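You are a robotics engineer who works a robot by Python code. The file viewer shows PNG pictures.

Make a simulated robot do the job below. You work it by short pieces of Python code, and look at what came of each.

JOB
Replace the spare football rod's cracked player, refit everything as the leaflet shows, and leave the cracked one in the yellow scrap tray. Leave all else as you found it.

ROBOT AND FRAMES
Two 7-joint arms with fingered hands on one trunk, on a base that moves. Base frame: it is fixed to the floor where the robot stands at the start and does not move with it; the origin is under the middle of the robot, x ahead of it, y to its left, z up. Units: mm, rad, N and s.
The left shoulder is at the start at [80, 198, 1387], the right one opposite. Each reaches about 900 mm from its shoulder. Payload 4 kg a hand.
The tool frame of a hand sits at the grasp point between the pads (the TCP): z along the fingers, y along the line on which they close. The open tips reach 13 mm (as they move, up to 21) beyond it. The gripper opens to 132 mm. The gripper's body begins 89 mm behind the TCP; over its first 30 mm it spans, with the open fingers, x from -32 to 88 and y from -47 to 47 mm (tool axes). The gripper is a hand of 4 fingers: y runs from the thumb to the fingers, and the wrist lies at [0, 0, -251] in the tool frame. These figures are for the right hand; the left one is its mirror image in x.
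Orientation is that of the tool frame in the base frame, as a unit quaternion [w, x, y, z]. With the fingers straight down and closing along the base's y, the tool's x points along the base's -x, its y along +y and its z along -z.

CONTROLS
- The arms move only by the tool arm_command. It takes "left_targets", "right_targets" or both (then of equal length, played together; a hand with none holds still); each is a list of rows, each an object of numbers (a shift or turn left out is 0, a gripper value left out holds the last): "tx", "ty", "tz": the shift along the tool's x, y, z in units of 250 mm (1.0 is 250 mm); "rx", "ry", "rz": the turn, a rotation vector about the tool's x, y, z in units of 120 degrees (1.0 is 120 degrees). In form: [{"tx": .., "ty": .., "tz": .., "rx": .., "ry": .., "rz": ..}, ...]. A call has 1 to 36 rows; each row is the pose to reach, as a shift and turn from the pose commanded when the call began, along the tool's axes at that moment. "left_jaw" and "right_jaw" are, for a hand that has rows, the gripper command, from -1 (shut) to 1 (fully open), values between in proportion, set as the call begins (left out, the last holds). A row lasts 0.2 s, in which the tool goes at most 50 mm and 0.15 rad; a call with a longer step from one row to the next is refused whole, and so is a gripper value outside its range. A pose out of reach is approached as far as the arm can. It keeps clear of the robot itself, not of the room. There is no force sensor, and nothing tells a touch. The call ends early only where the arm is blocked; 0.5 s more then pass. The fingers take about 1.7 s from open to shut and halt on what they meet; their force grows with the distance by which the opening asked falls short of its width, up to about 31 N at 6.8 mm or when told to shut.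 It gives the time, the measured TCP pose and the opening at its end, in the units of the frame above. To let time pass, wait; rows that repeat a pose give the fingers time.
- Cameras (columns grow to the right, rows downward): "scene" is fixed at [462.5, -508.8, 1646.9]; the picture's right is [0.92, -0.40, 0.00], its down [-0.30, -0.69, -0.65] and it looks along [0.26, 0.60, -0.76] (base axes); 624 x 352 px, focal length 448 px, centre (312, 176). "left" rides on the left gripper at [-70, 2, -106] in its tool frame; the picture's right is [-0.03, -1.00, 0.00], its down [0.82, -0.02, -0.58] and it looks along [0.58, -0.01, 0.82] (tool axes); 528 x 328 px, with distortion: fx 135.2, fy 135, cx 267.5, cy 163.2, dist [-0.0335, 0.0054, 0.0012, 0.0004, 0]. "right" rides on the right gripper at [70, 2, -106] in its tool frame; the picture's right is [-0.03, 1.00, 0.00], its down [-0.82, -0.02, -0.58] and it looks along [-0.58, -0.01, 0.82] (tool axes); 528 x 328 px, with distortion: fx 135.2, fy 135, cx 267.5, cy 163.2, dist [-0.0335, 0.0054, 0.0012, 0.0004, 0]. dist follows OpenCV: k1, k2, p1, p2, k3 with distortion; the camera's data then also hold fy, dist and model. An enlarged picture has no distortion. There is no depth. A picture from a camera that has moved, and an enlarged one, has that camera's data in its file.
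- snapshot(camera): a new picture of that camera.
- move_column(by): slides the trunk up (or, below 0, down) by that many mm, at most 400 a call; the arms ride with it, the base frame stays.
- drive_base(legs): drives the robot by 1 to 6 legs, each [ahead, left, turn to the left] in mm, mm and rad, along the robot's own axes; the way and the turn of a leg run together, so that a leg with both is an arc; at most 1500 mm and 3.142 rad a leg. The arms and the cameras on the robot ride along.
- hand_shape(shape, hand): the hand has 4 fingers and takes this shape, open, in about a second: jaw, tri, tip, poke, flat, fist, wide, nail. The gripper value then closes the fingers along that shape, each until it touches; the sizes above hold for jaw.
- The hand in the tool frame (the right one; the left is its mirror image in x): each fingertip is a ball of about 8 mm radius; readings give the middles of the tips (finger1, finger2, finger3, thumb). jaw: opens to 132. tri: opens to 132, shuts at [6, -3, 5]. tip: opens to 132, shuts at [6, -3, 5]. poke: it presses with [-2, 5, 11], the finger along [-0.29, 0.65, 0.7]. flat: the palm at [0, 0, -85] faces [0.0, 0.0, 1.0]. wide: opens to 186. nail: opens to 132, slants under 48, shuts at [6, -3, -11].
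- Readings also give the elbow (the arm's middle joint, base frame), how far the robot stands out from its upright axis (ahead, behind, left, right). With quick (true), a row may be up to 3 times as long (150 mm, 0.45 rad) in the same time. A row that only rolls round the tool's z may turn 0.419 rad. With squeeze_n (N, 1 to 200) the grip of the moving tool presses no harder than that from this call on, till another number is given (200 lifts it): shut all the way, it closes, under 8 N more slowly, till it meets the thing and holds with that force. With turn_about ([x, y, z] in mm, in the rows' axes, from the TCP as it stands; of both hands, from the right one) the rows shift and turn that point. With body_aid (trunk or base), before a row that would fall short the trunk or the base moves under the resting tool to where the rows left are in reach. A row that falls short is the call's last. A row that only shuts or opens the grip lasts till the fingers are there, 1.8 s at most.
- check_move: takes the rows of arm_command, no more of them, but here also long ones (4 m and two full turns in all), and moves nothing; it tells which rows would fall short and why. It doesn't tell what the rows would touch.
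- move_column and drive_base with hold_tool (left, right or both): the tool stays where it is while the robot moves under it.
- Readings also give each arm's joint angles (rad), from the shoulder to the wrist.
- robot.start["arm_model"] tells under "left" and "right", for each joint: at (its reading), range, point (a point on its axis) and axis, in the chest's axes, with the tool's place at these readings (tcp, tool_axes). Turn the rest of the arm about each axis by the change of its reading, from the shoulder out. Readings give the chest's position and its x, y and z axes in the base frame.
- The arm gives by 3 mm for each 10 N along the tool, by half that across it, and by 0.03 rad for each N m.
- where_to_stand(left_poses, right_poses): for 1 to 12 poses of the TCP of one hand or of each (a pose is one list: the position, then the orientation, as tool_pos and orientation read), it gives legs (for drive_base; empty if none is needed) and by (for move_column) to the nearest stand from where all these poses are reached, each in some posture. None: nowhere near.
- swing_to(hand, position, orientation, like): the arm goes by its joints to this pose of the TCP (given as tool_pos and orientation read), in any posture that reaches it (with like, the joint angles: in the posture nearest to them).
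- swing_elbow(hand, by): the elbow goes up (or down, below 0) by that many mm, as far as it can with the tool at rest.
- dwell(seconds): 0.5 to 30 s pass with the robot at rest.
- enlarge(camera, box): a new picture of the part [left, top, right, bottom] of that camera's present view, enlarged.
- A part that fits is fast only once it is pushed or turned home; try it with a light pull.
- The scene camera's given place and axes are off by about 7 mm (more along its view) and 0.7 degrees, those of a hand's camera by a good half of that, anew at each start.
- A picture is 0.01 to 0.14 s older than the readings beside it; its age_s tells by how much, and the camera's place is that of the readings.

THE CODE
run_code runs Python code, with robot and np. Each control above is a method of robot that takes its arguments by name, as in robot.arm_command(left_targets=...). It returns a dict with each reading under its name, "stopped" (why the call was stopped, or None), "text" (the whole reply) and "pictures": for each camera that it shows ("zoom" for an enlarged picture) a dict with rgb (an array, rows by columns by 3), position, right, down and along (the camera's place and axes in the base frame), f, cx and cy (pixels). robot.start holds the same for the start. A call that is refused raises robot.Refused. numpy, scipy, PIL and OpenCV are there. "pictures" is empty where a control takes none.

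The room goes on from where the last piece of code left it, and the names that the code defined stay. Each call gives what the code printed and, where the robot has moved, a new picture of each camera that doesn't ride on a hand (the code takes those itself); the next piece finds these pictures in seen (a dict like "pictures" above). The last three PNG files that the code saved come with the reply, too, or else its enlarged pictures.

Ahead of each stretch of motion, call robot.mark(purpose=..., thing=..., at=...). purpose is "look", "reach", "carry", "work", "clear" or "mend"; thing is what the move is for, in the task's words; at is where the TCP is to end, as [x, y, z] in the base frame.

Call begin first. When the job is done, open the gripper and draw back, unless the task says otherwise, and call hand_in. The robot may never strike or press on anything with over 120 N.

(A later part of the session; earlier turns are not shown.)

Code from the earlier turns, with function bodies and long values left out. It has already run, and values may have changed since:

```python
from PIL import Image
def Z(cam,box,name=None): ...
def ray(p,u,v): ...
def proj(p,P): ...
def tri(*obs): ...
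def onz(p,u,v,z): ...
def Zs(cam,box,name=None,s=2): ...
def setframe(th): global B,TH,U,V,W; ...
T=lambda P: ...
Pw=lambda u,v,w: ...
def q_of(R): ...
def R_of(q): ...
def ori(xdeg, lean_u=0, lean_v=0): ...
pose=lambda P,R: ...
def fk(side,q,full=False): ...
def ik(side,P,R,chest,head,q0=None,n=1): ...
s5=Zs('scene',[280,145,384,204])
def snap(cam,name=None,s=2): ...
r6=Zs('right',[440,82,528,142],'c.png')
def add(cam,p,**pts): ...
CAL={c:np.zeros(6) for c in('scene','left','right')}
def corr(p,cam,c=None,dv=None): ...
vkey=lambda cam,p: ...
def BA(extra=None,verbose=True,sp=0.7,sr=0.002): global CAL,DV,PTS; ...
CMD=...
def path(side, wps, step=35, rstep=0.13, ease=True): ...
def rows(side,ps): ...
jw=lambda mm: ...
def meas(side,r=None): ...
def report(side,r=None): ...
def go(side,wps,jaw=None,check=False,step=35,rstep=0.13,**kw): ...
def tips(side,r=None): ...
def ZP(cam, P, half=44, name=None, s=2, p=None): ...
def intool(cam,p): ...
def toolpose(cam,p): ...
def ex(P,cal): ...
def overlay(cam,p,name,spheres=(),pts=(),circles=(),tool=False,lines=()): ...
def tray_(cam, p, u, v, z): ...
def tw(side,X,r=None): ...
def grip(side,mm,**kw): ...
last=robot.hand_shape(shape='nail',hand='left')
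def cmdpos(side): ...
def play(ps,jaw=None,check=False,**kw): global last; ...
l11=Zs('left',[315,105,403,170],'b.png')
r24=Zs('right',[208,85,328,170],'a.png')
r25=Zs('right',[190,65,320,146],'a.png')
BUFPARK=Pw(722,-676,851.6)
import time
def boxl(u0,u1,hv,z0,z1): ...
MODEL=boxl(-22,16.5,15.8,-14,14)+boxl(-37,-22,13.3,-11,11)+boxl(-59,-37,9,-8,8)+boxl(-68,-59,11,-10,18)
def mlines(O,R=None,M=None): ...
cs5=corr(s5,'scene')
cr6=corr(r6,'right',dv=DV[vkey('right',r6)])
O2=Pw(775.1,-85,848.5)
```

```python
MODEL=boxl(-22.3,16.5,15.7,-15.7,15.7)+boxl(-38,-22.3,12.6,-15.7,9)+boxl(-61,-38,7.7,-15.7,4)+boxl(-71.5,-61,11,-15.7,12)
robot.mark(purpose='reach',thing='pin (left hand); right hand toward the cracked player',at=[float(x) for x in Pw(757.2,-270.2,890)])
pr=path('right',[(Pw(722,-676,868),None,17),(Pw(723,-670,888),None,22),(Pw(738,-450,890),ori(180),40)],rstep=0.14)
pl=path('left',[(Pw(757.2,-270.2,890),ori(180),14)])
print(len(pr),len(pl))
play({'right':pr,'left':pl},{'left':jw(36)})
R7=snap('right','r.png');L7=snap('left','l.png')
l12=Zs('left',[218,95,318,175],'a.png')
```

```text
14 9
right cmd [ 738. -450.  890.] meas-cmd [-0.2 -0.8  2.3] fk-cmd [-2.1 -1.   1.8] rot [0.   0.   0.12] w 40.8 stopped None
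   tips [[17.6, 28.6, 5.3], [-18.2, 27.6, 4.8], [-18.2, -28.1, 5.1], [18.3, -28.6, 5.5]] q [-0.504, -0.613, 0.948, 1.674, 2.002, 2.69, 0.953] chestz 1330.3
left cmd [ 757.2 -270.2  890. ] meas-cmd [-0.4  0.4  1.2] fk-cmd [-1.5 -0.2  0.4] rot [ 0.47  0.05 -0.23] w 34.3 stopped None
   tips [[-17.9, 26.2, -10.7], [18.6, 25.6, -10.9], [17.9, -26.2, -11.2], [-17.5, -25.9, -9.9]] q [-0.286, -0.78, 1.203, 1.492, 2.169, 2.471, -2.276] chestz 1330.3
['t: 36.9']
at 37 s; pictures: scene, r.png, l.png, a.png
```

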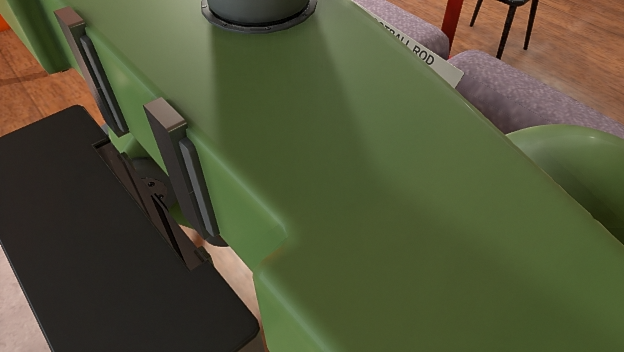

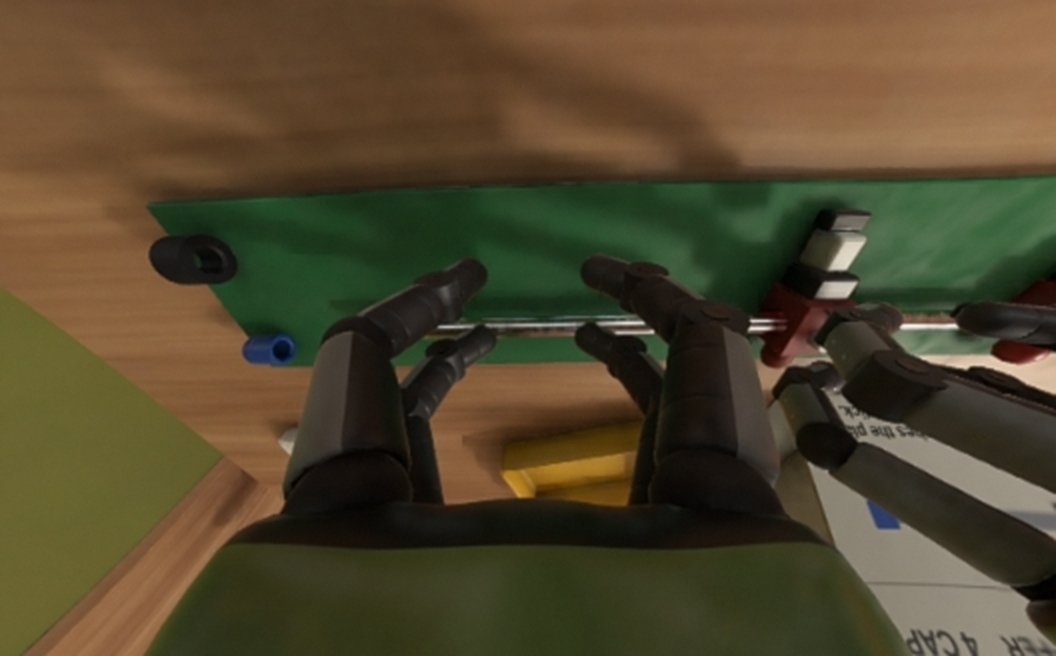

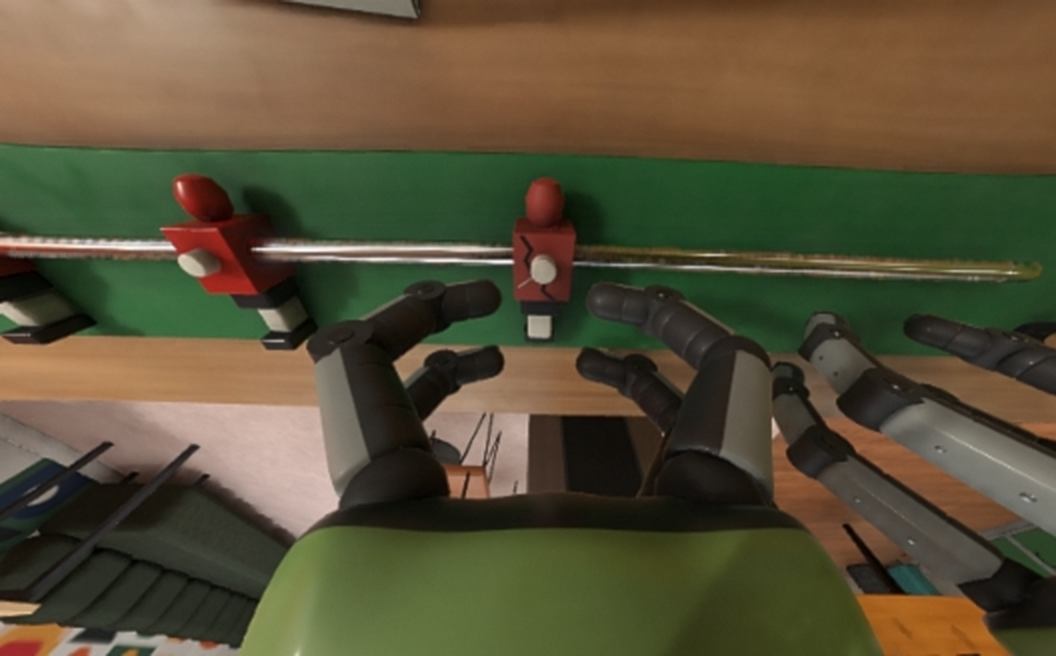

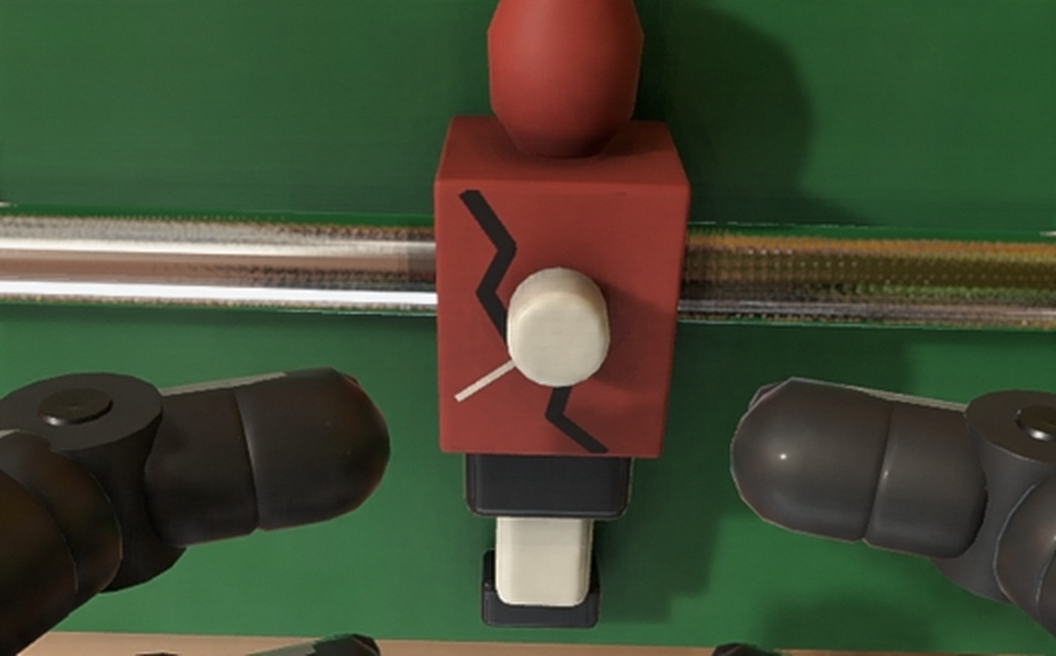

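```python
r33=Zs('right',[370,130,528,205],'a.png')
overlay('right',r33,'a.png',spheres=[(tw('left',t),8) for t in last['left_fingertips']])
add('left',l12,A=(690,186),Bc=(436,180),C=(660,458),D=(441,452),pin=(559,338))
add('right',r24,C=(344,273),A=(661,264),pin=(517,143));add('right',r25,A=(771,443),C=(443,450),Bc=(785,127),D=(405,139),pin=(623,317))
add('left',l11,A=(646,302),Bc=(403,293),C=(515,553),pin=(510,447))
for i,uv in ((0,(297,449)),(3,(825,455))): pass
BA(ex,verbose=False);print({k:np.round(v,4) for k,v in CAL.items()});print([(n,T(PTS[n])) for n in('rim','pin','A','Bc','C','D','mB')])
print(T(toolpose('left',l12)[0]),DV[vkey('left',l12)].round(3))
for z in (24,25,26,27): print(z,[tray_('left',l12,*uv,z) for uv in((690,186),(436,180),(660,458),(441,452))],tray_('left',l12,559,338,z-9.3))
```

```text
{'scene': array([-3.7177e+00,  1.5314e+00,  8.2758e+00,  7.4000e-03, -7.2000e-03,
       -4.6000e-03]), 'left': array([-3.1046e+00, -8.6950e-01, -7.9186e+00,  3.9000e-03,  3.0000e-03,
       -2.7000e-03]), 'right': array([ 2.7260e-01,  1.7766e+00, -1.7890e-01,  2.8000e-03, -3.2000e-03,
        3.0000e-04])}
[('rim', array([ 775.5, -554.6,  850.1])), ('pin', array([ 775.6, -270.2,  873.6])), ('A', array([ 792.1, -286. ,  864.7])), ('Bc', array([ 792.1, -254.7,  864.4])), ('C', array([ 753.8, -286.2,  864.4])), ('D', array([ 753.7, -254.8,  864.2])), ('mB', array([ 824.9, -684.2,  831.5]))]
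[ 757.  -270.   890.1] [-0.45   0.15  -0.203  0.     0.     0.   ]
24 [array([-36.1, -16.2,  24. ]), array([-35.9,  14.8,  24. ]), array([  2.1, -16.4,  24. ]), array([ 1.9, 14.8, 24. ])] [-19.8  -0.7  14.7]
25 [array([-35.8, -16.4,  25. ]), array([-35.6,  14.9,  25. ]), array([  2.6, -16.5,  25. ]), array([ 2.5, 14.8, 25. ])] [-19.4  -0.8  15.7]
26 [array([-35.5, -16.6,  26. ]), array([-35.3,  14.9,  26. ]), array([  3.2, -16.7,  26. ]), array([ 3.1, 14.9, 26. ])] [-18.9  -0.8  16.7]
27 [array([-35.2, -16.7,  27. ]), array([-35.1,  15. ,  27. ]), array([  3.7, -16.8,  27. ]), array([ 3.6, 15. , 27. ])] [-18.5  -0.9  17.7]
at 37 s; pictures: a.png
```

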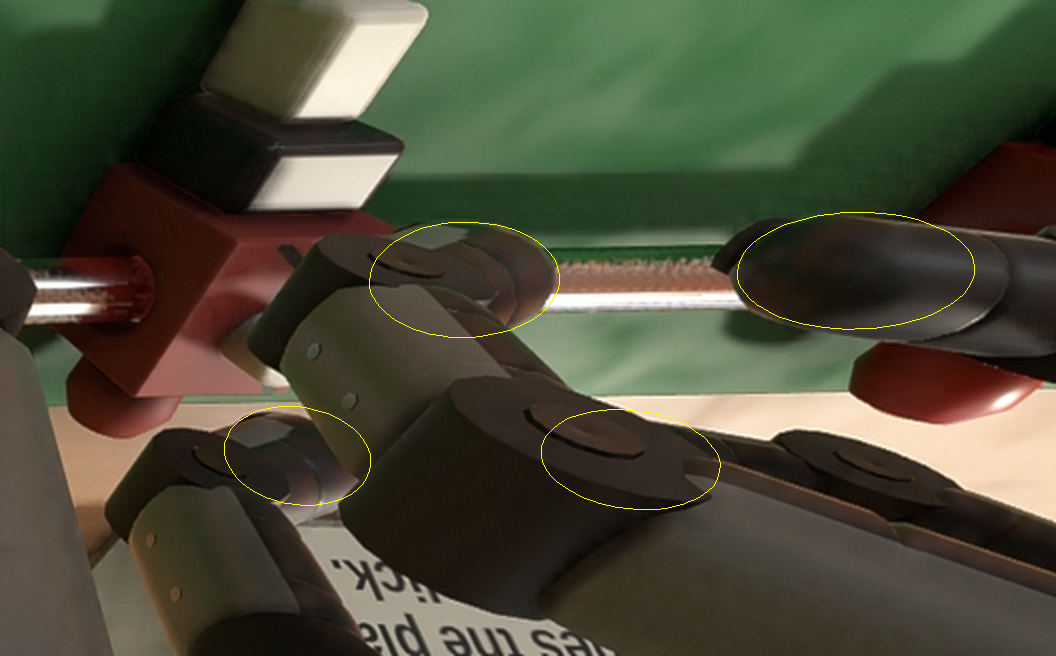

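```python
robot.mark(purpose='reach',thing='pin',at=[float(x) for x in Pw(758.3,-271,861)])
go('left',[(Pw(758.3,-271,880),None,4),(Pw(758.3,-271,875),None,2.5)],jaw=jw(26))
l13=Zs('left',[218,105,318,185],'a.png')
r34=Zs('right',[370,130,490,205],'b.png')
```

```text
left cmd [ 758.3 -271.   875. ] meas-cmd [-1.3  0.9 -1. ] fk-cmd [-2.1 -0.2  0.2] rot [ 0.45 -0.07 -0.46] w 25.3 stopped None
   tips [[-17.6, 21.9, -11.2], [18.0, 20.4, -10.8], [17.5, -20.1, -11.1], [-18.0, -20.8, -10.5]] q [-0.286, -0.75, 1.14, 1.497, 2.213, 2.416, -2.234] chestz 1330.3
['t: 38.2']
at 38 s; pictures: scene, a.png, b.png
```

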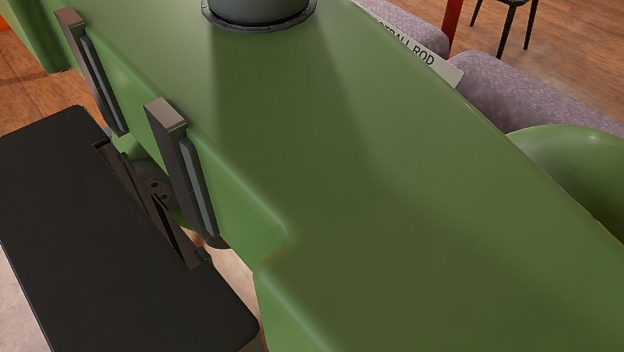

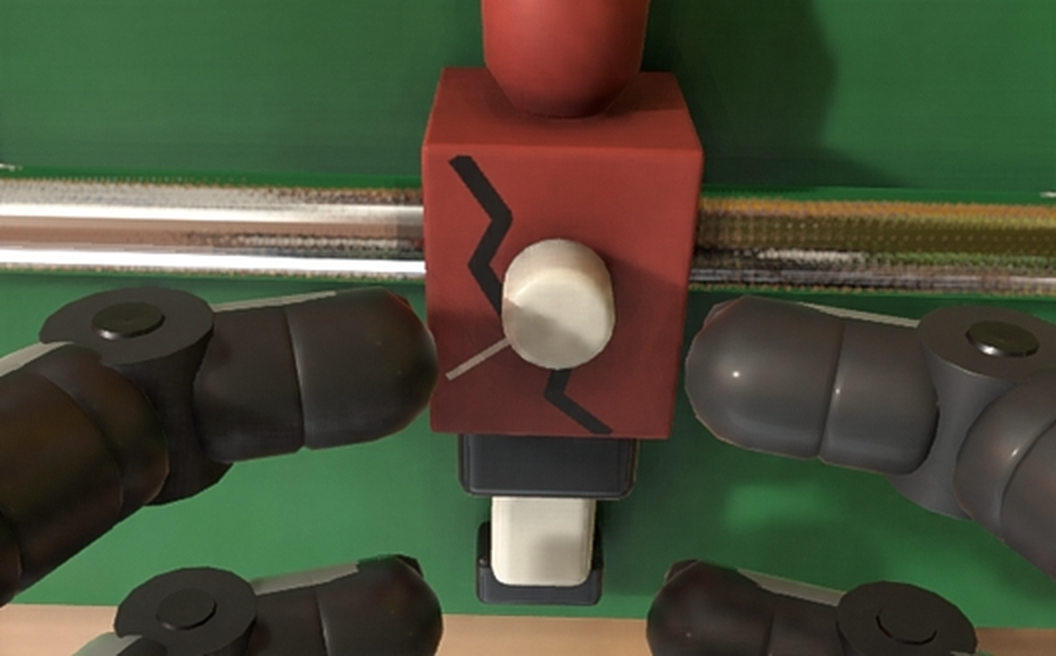

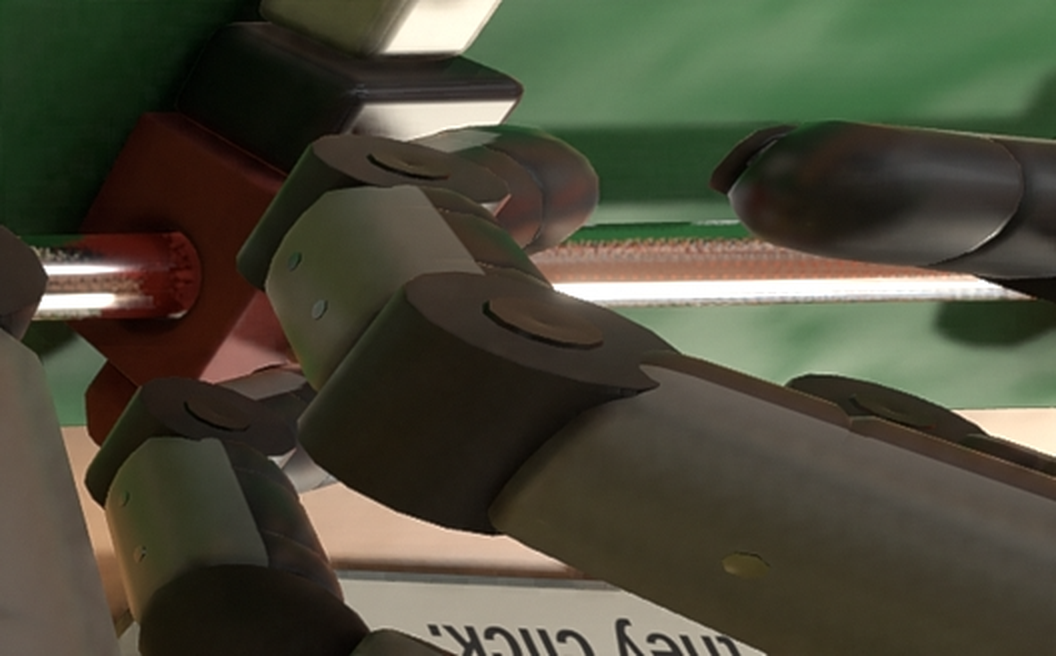

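```python
for z in (8,9,10,11): print(z,[tray_('left',l13,*uv,z) for uv in((703,151),(423,145),(667,439),(433,432))],tray_('left',l13,558,318,z-9.3))
print(T(toolpose('left',l13)[0]))
print('balls',tray_('left',l13,358,367,-11),tray_('left',l13,765,374,-11))
```

```text
8 [array([-35.5, -15.7,   8. ]), array([-35.3,  15.2,   8. ]), array([  2.4, -15.6,   8. ]), array([ 2.2, 14.8,  8. ])] [-19.3  -0.2  -1.3]
9 [array([-35.1, -15.9,   9. ]), array([-34.9,  15.2,   9. ]), array([  3.1, -15.8,   9. ]), array([ 2.8, 14.9,  9. ])] [-18.8  -0.2  -0.3]
10 [array([-34.8, -16.1,  10. ]), array([-34.6,  15.3,  10. ]), array([  3.7, -16. ,  10. ]), array([ 3.5, 14.9, 10. ])] [-18.3  -0.3   0.7]
11 [array([-34.5, -16.2,  11. ]), array([-34.3,  15.4,  11. ]), array([  4.4, -16.2,  11. ]), array([ 4.1, 15. , 11. ])] [-17.8  -0.3   1.7]
[ 757.3 -269.5  874.7]
balls [-17.9  21.  -11. ] [-18.2 -21.8 -11. ]
at 38 s; pictures: none, as the robot has not moved
```

```python
go('left',[(Pw(758.5,-271,871),None,2),(Pw(758.6,-271,861.5),None,3.2)],jaw=jw(21))
l14=Zs('left',[218,105,318,185],'a.png')
r35=Zs('right',[370,130,490,205],'b.png')
print(T(toolpose('left',l14)[0]))
```

```text
left cmd [ 758.6 -271.   861.5] meas-cmd [-1.4 -0.5  1.8] fk-cmd [-1.9  0.   1. ] rot [ 0.47  0.05 -0.46] w 19.1 stopped None
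   tips [[-18.3, 19.5, -10.2], [17.8, 18.4, -9.9], [17.3, -17.5, -11.0], [-18.1, -18.0, -10.5]] q [-0.286, -0.728, 1.093, 1.496, 2.244, 2.37, -2.201] chestz 1330.3
['t: 39.7']
[ 758.2 -271.2  863.1]
at 40 s; pictures: scene, a.png, b.png
```

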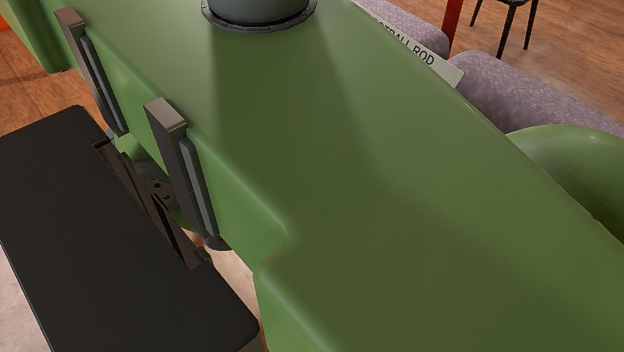

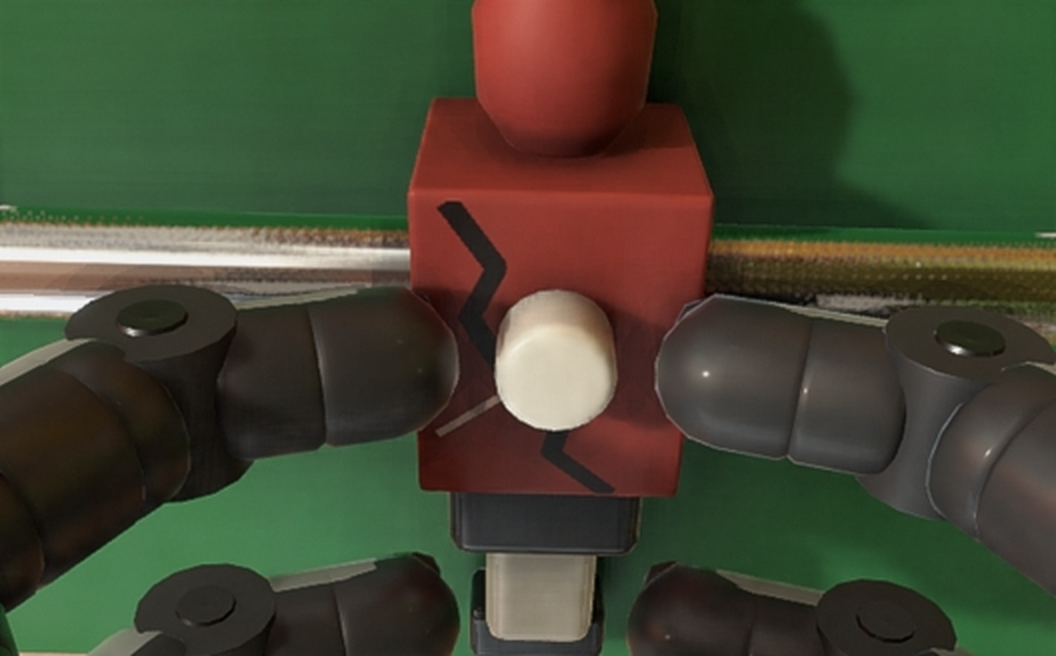

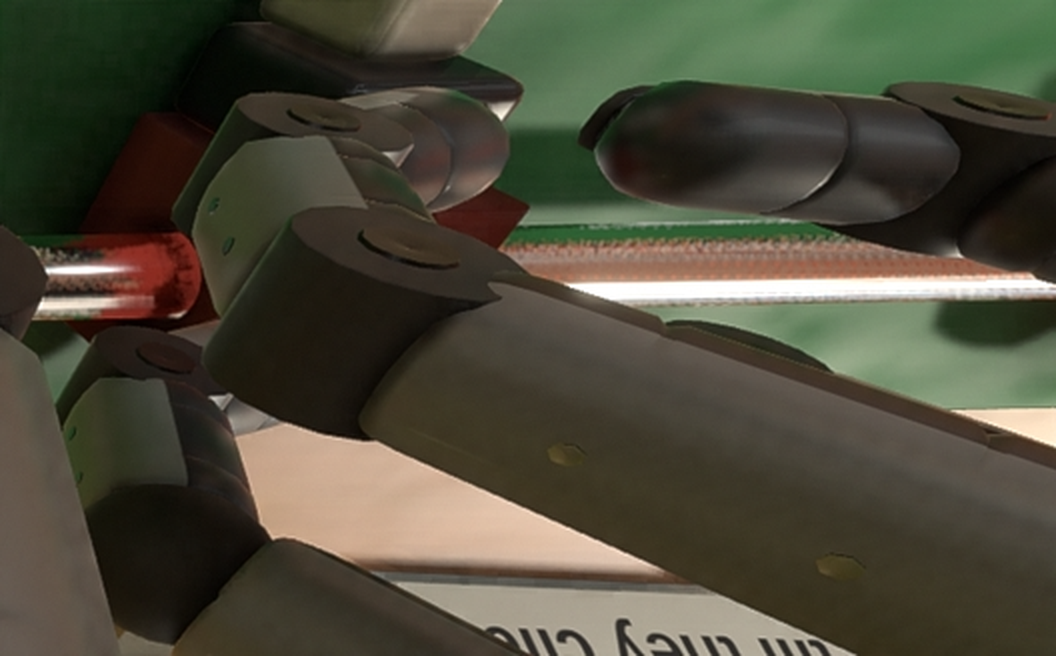

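```python
robot.mark(purpose='work',thing='pin: grip and pull it out',at=[float(x) for x in Pw(758.6,-271,905)])
grip('left',0,squeeze_n=20)
l15=Zs('left',[218,105,318,185],'a.png')
print(T(toolpose('left',l15)[0]))
```

```text
left cmd [ 758.6 -271.   861.5] meas-cmd [-1.3 -0.1  1.6] fk-cmd [-2.1  0.5  0.5] rot [ 0.57 -0.08 -0.35] w 5.4 stopped None
   tips [[-18.0, 12.9, -10.7], [17.7, 7.0, -10.6], [17.9, -5.8, -10.3], [-17.6, -13.3, -10.7]] q [-0.286, -0.728, 1.091, 1.497, 2.244, 2.368, -2.201] chestz 1330.3
['t: 40.8']
[ 758.2 -270.8  862.8]
at 41 s; pictures: scene, a.png
```

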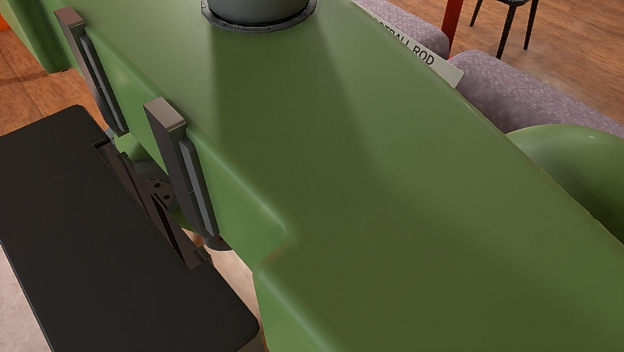

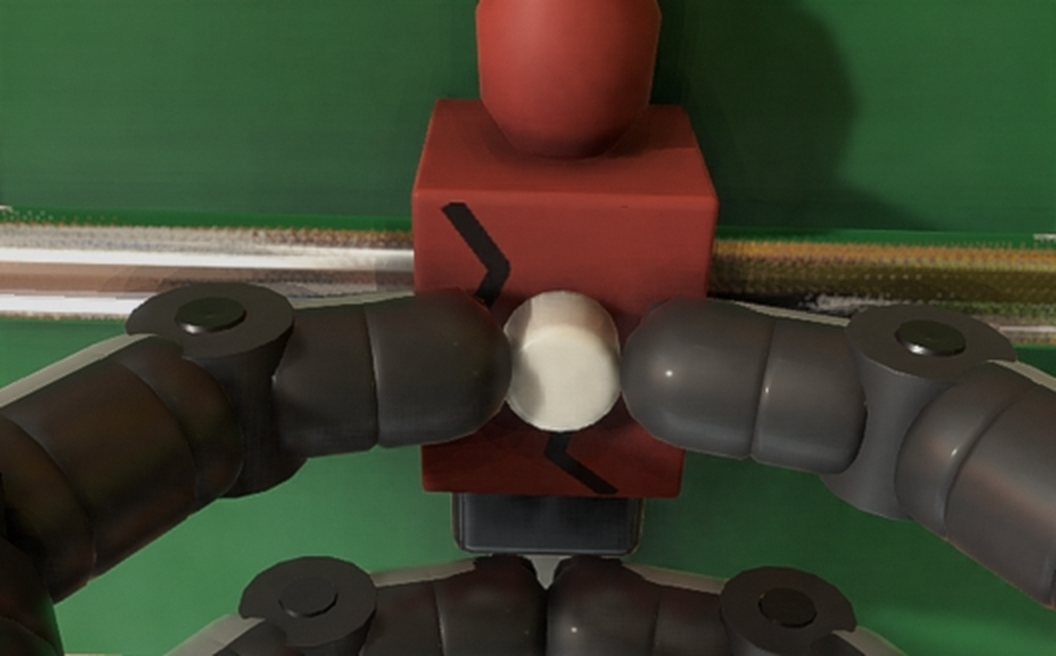

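```python
PINON=[CMD['left'][0].copy(),CMD['left'][1].copy()]
go('left',[(Pw(758.6,-271,875),None,2.3)])
l16=Zs('left',[218,105,318,185],'a.png')
r36=Zs('right',[370,130,490,205],'b.png')
```

```text
left cmd [ 758.6 -271.   875. ] meas-cmd [ 0.7  0.4 -0.6] fk-cmd [-1.5  0.6 -0.5] rot [ 0.58  0.03 -0.35] w 1.3 stopped None
   tips [[-18.3, 11.2, -9.9], [17.9, 5.1, -12.5], [18.1, -5.1, -12.5], [-18.2, -12.4, -10.3]] q [-0.284, -0.747, 1.14, 1.492, 2.211, 2.417, -2.236] chestz 1330.4
['t: 42.5']
at 42 s; pictures: scene, a.png, b.png
```

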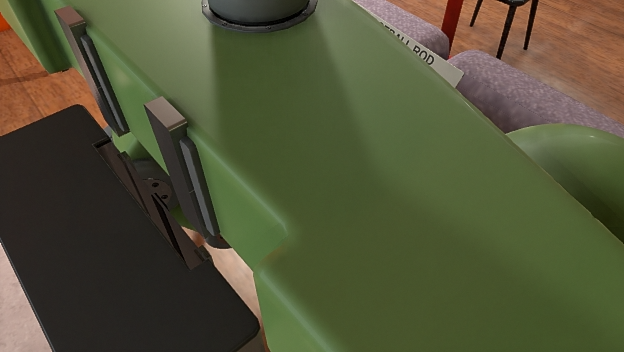

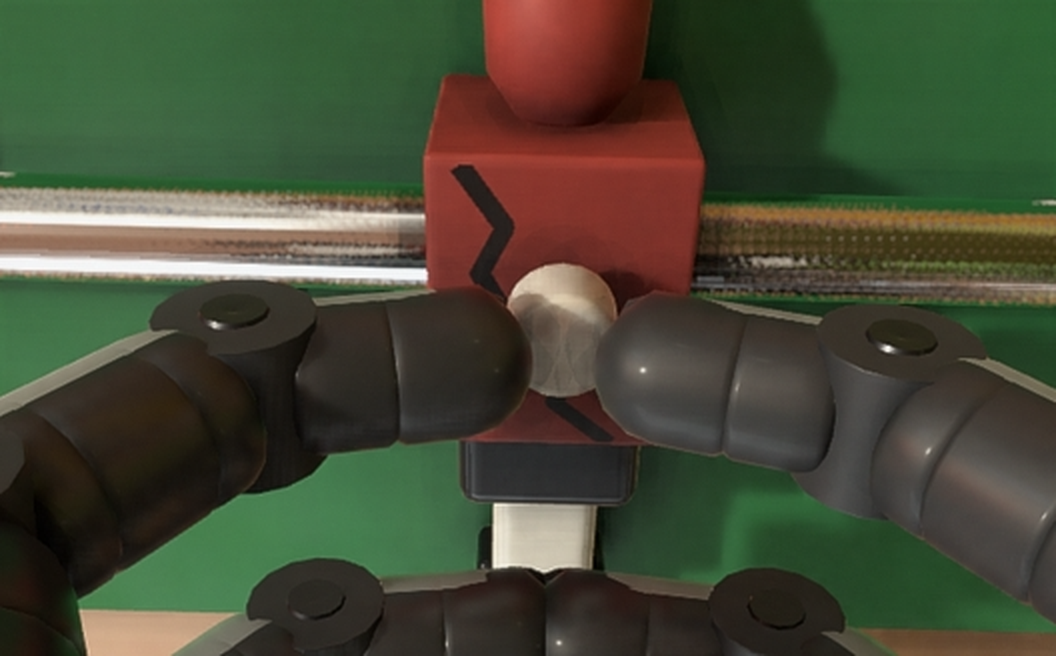

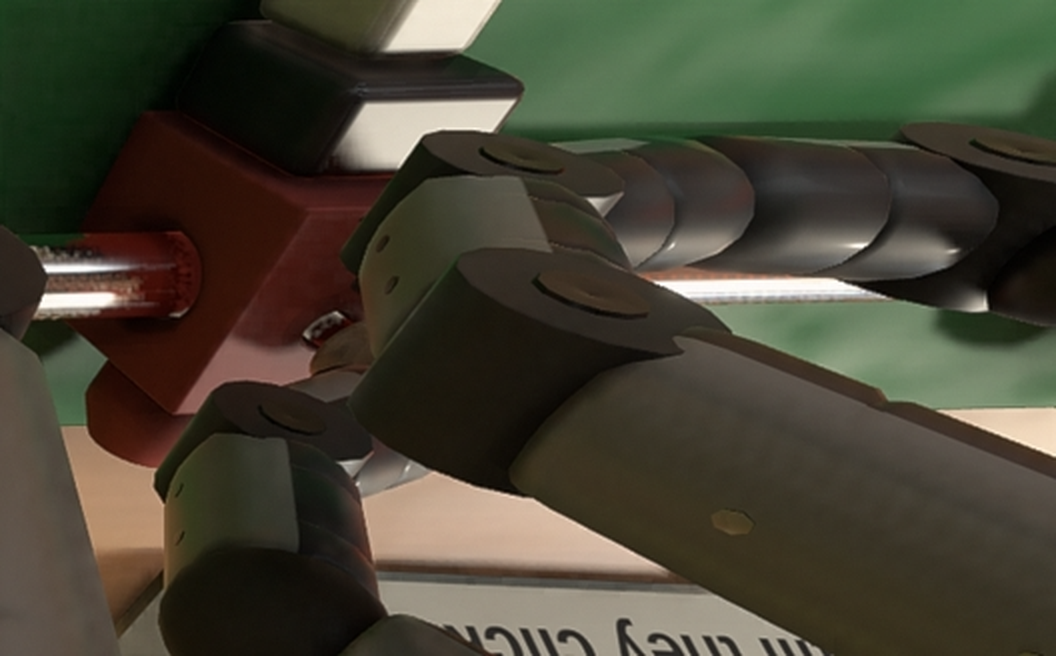

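```python
l17=Zs('left',[250,125,294,152],'a.png')
r37=Zs('right',[385,150,429,177],'b.png')
print('before',[tray_('left',l15,562,377,z) for z in(-12,-11,-10)])
print('now',[tray_('left',l16,562,346,z) for z in(-8,-6,-4,-2)])
print('torso',[tray_('left',l16,705,162,z) for z in (9,10,11)],[tray_('left',l16,426,156,z) for z in (9,10,11)])
```

```text
before [array([-17.8,  -0.4, -12. ]), array([-17.3,  -0.5, -11. ]), array([-16.7,  -0.5, -10. ])]
now [array([-19.4,  -0.4,  -8. ]), array([-18.3,  -0.6,  -6. ]), array([-17.2,  -0.7,  -4. ]), array([-16.2,  -0.8,  -2. ])]
torso [array([-33.9, -16.3,   9. ]), array([-33.6, -16.4,  10. ]), array([-33.2, -16.6,  11. ])] [array([-33.7,  14.9,   9. ]), array([-33.4,  15. ,  10. ]), array([-33. ,  15.1,  11. ])]
at 42 s; pictures: a.png, b.png
```

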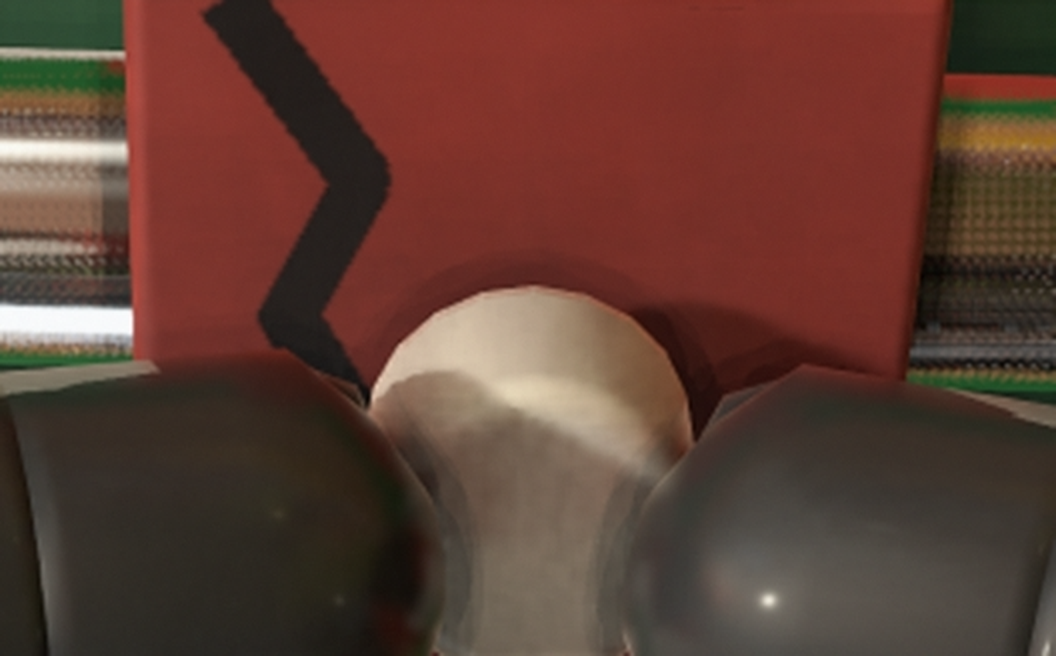

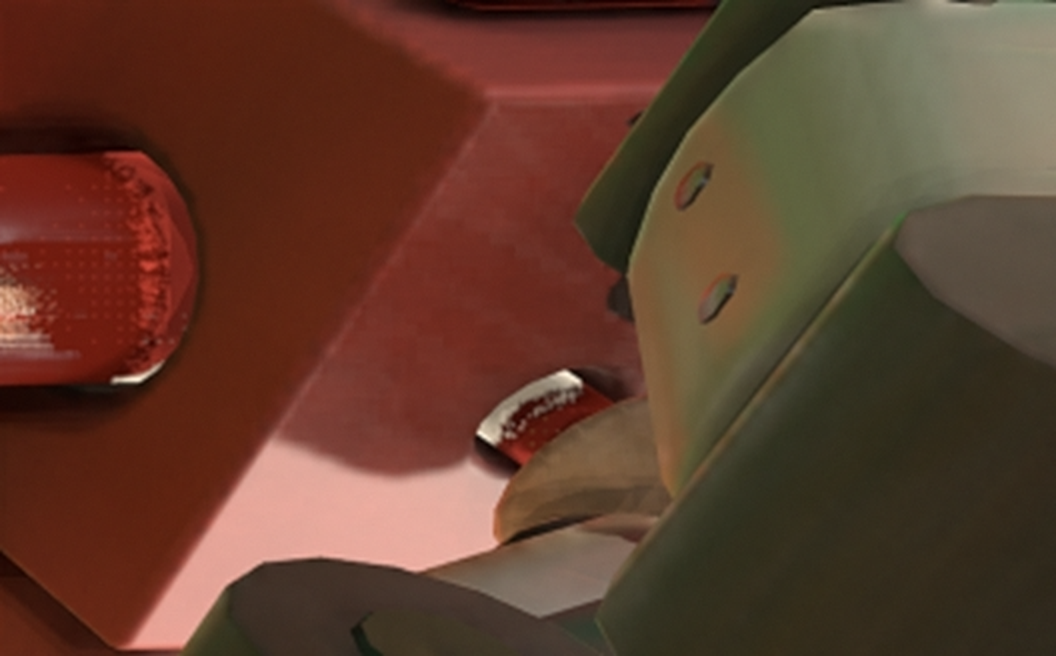

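```python
robot.mark(purpose='mend',thing='pin: head slipped in the nails, grip it lower',at=[float(x) for x in Pw(758.6,-271,863)])
grip('left',22)
l18=Zs('left',[218,105,318,185],'a.png')
r38=Zs('right',[385,150,429,177],'b.png')
```

```text
left cmd [ 758.6 -271.   875. ] meas-cmd [-0.8  0.1  0.3] fk-cmd [-2.1  0.2  0.3] rot [ 0.47  0.05 -0.35] w 21.8 stopped None
   tips [[-18.3, 19.1, -11.7], [18.4, 19.5, -10.6], [17.7, -19.1, -11.5], [-17.3, -19.7, -10.0]] q [-0.286, -0.75, 1.141, 1.496, 2.21, 2.417, -2.236] chestz 1330.3
['t: 44.0']
at 44 s; pictures: scene, a.png, b.png
```

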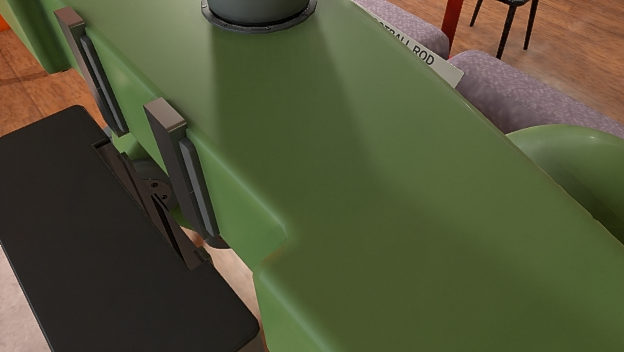

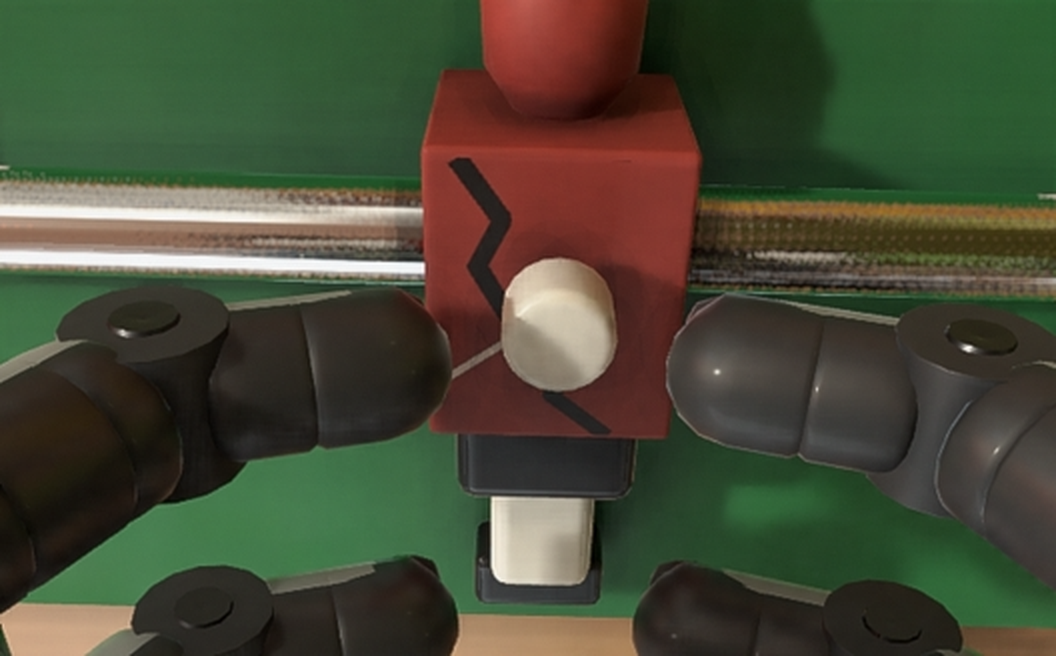

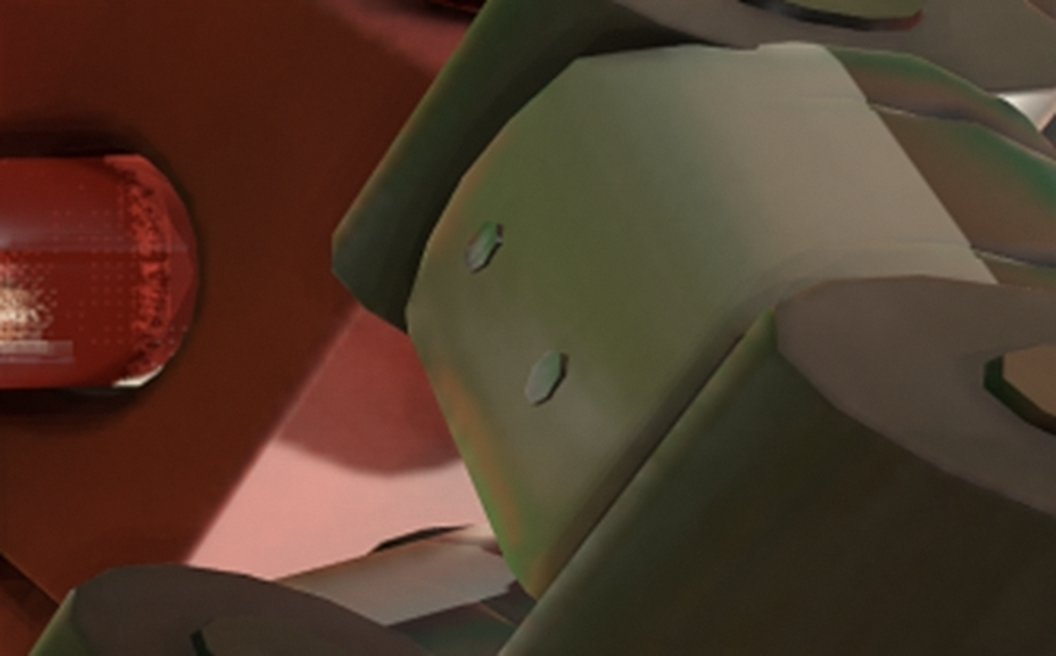

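```python
go('left',[(Pw(758.8,-271.2,863.6),None,4)])
grip('left',0,squeeze_n=31)
l19=Zs('left',[218,105,318,185],'a.png')
print(T(toolpose('left',l19)[0]))
```

```text
left cmd [ 758.8 -271.2  863.6] meas-cmd [-1.   0.2  0.3] fk-cmd [-1.9 -0.9  0.1] rot [ 0.36  0.06 -0.35] w 22.0 stopped None
   tips [[-18.3, 19.1, -11.7], [18.4, 19.5, -10.6], [17.7, -19.1, -11.5], [-17.3, -19.7, -10.0]] q [-0.288, -0.728, 1.096, 1.496, 2.243, 2.374, -2.203] chestz 1330.3
['t: 45.0']
left cmd [ 758.8 -271.2  863.6] meas-cmd [-1.2  0.5  0.3] fk-cmd [-2.5 -0.  -0.2] rot [ 0.34 -0.05 -0.23] w 6.1 stopped None
   tips [[-17.7, 13.5, -10.5], [18.0, 7.8, -11.0], [17.9, -7.2, -10.0], [-17.7, -13.5, -11.9]] q [-0.286, -0.73, 1.096, 1.497, 2.243, 2.374, -2.203] chestz 1330.3
['t: 46.1']
[ 758.2 -271.   862.8]
at 46 s; pictures: scene, a.png
```

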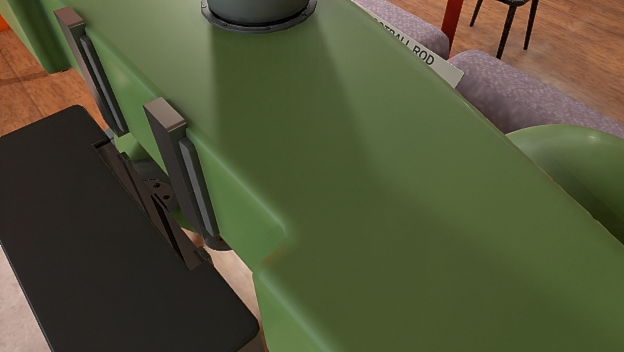

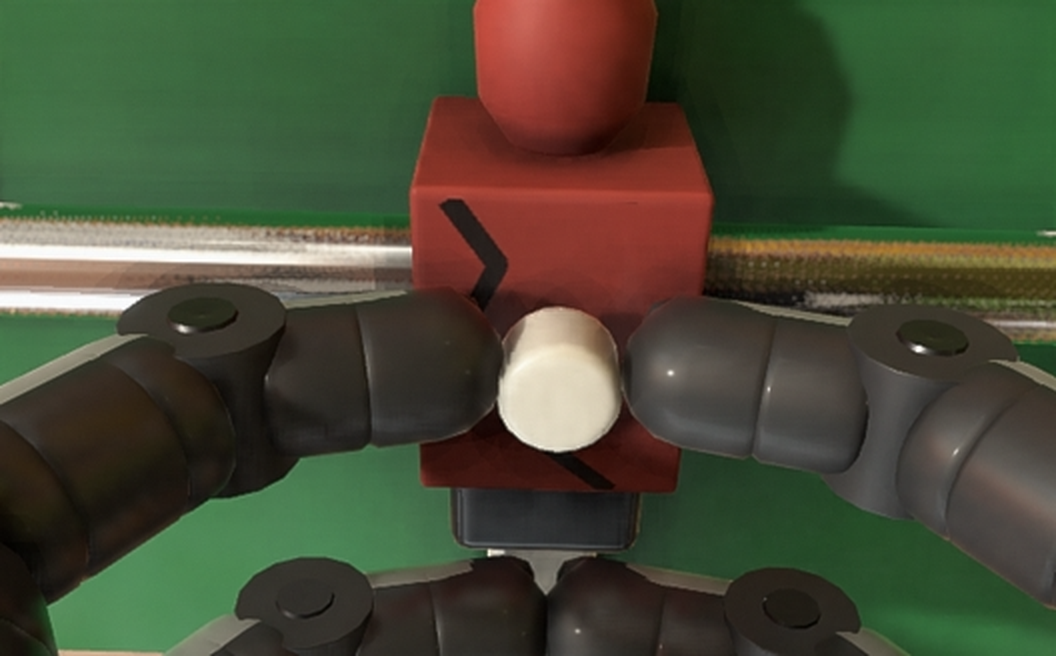

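```python
robot.mark(purpose='work',thing='pin: pull it out',at=[float(x) for x in Pw(758.8,-271.2,905)])
PINON=[CMD['left'][0].copy(),CMD['left'][1].copy()]
go('left',[(Pw(758.8,-271.2,864.6),None,0.5),(Pw(758.8,-271.2,877),None,2.5)])
l20=Zs('left',[218,105,318,185],'a.png')
r39=Zs('right',[370,130,490,205],'b.png')
```

```text
left cmd [ 758.8 -271.2  877. ] meas-cmd [ 0.1  0.6 -0.4] fk-cmd [-1.6  0.2 -0.5] rot [ 0.32 -0.16 -0.23] w 3.4 stopped None
   tips [[-18.0, 10.5, -11.4], [17.4, 5.2, -13.2], [18.1, -5.2, -12.6], [-16.4, -10.6, -12.4]] q [-0.286, -0.749, 1.147, 1.491, 2.206, 2.423, -2.241] chestz 1330.4
['t: 48.0']
at 48 s; pictures: scene, a.png, b.png
```

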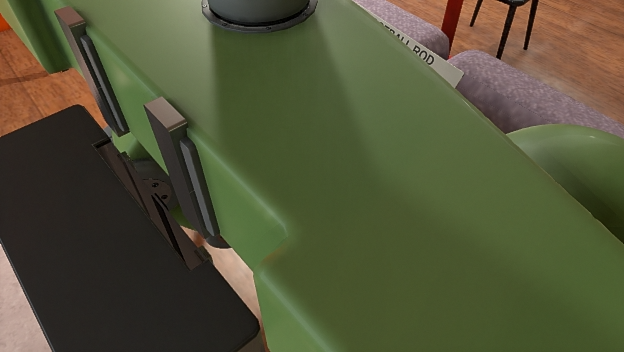

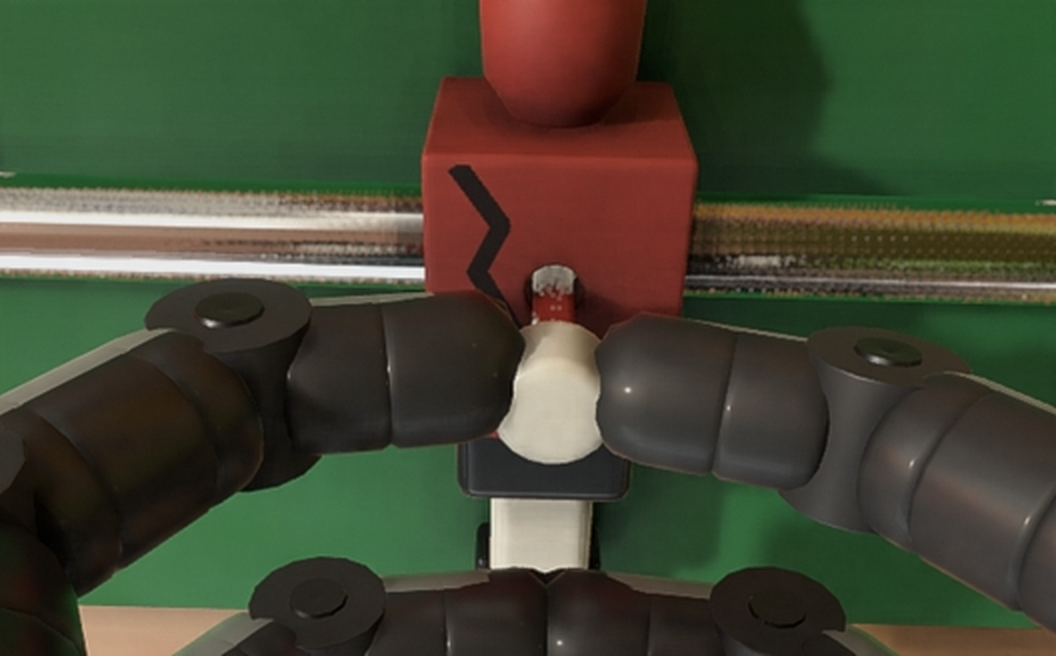

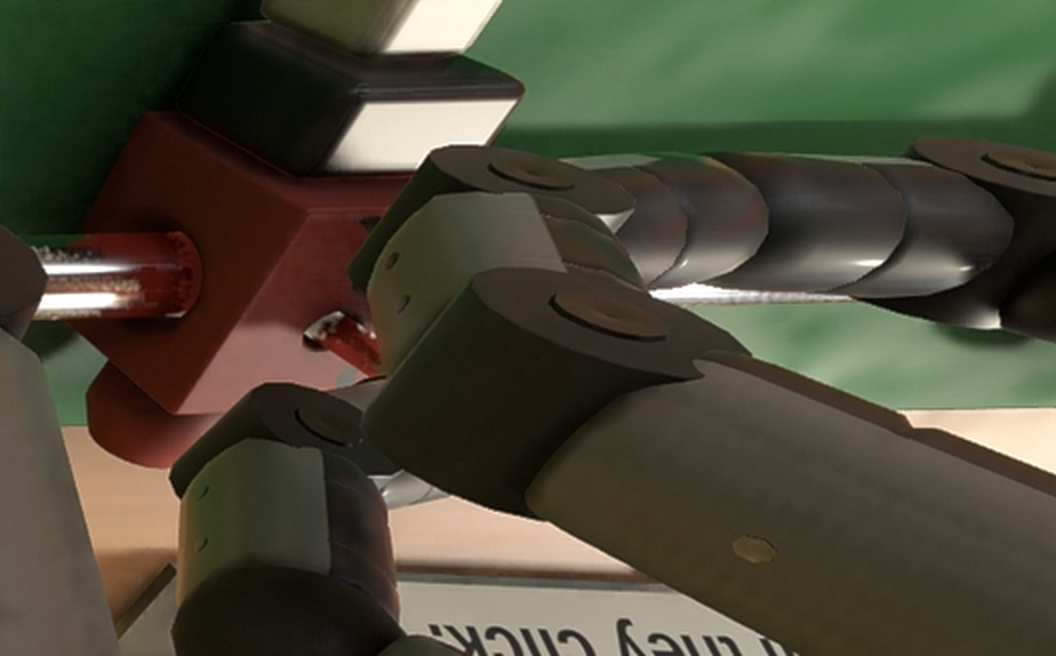

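```python
go('left',[(Pw(758.8,-271.2,880),None,1.5)],jaw=-1,squeeze_n=14)
l21=Zs('left',[218,105,318,185],'a.png')
```

```text
left cmd [ 758.8 -271.2  880. ] meas-cmd [-1.1  0.5  0.5] fk-cmd [-2.   0.1 -0.4] rot [ 0.34 -0.05 -0.23] w 2.2 stopped None
   tips [[-18.0, 10.5, -11.4], [18.3, 4.3, -12.1], [18.3, -4.9, -11.9], [-19.0, -10.6, -11.1]] q [-0.286, -0.756, 1.159, 1.492, 2.199, 2.433, -2.248] chestz 1330.3
['t: 48.8']
at 49 s; pictures: scene, a.png
```

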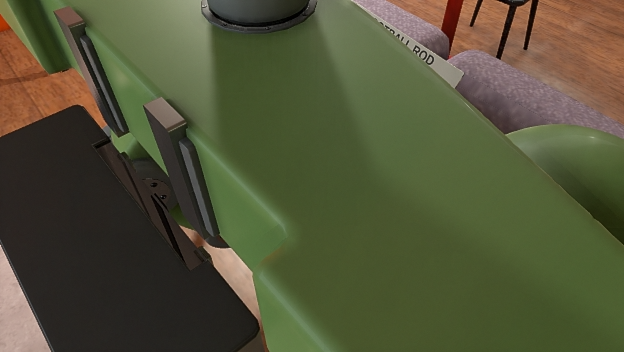

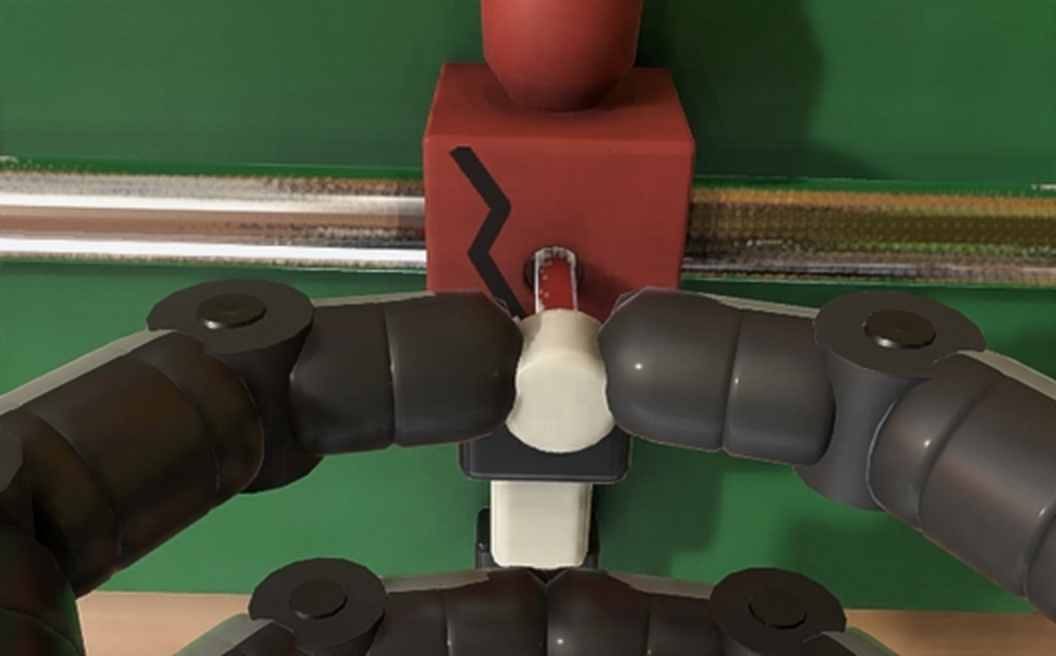

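```python
ims=[]
for i in range(4):
    r=robot.enlarge(camera='left',box=[240,125,300,162]);ims.append(r['pictures']['zoom']['rgb']);print(r.get('t'),r['text']);time.sleep(0.4)
Image.fromarray(np.vstack([np.hstack(ims[:2]),np.hstack(ims[2:])])).save('a.png')
```

```text
None 8.76 times; it has an f, cx and cy of its own
None 8.76 times; it has an f, cx and cy of its own
None 8.76 times; it has an f, cx and cy of its own
None 8.76 times; it has an f, cx and cy of its own
at 49 s; pictures: a.png
```

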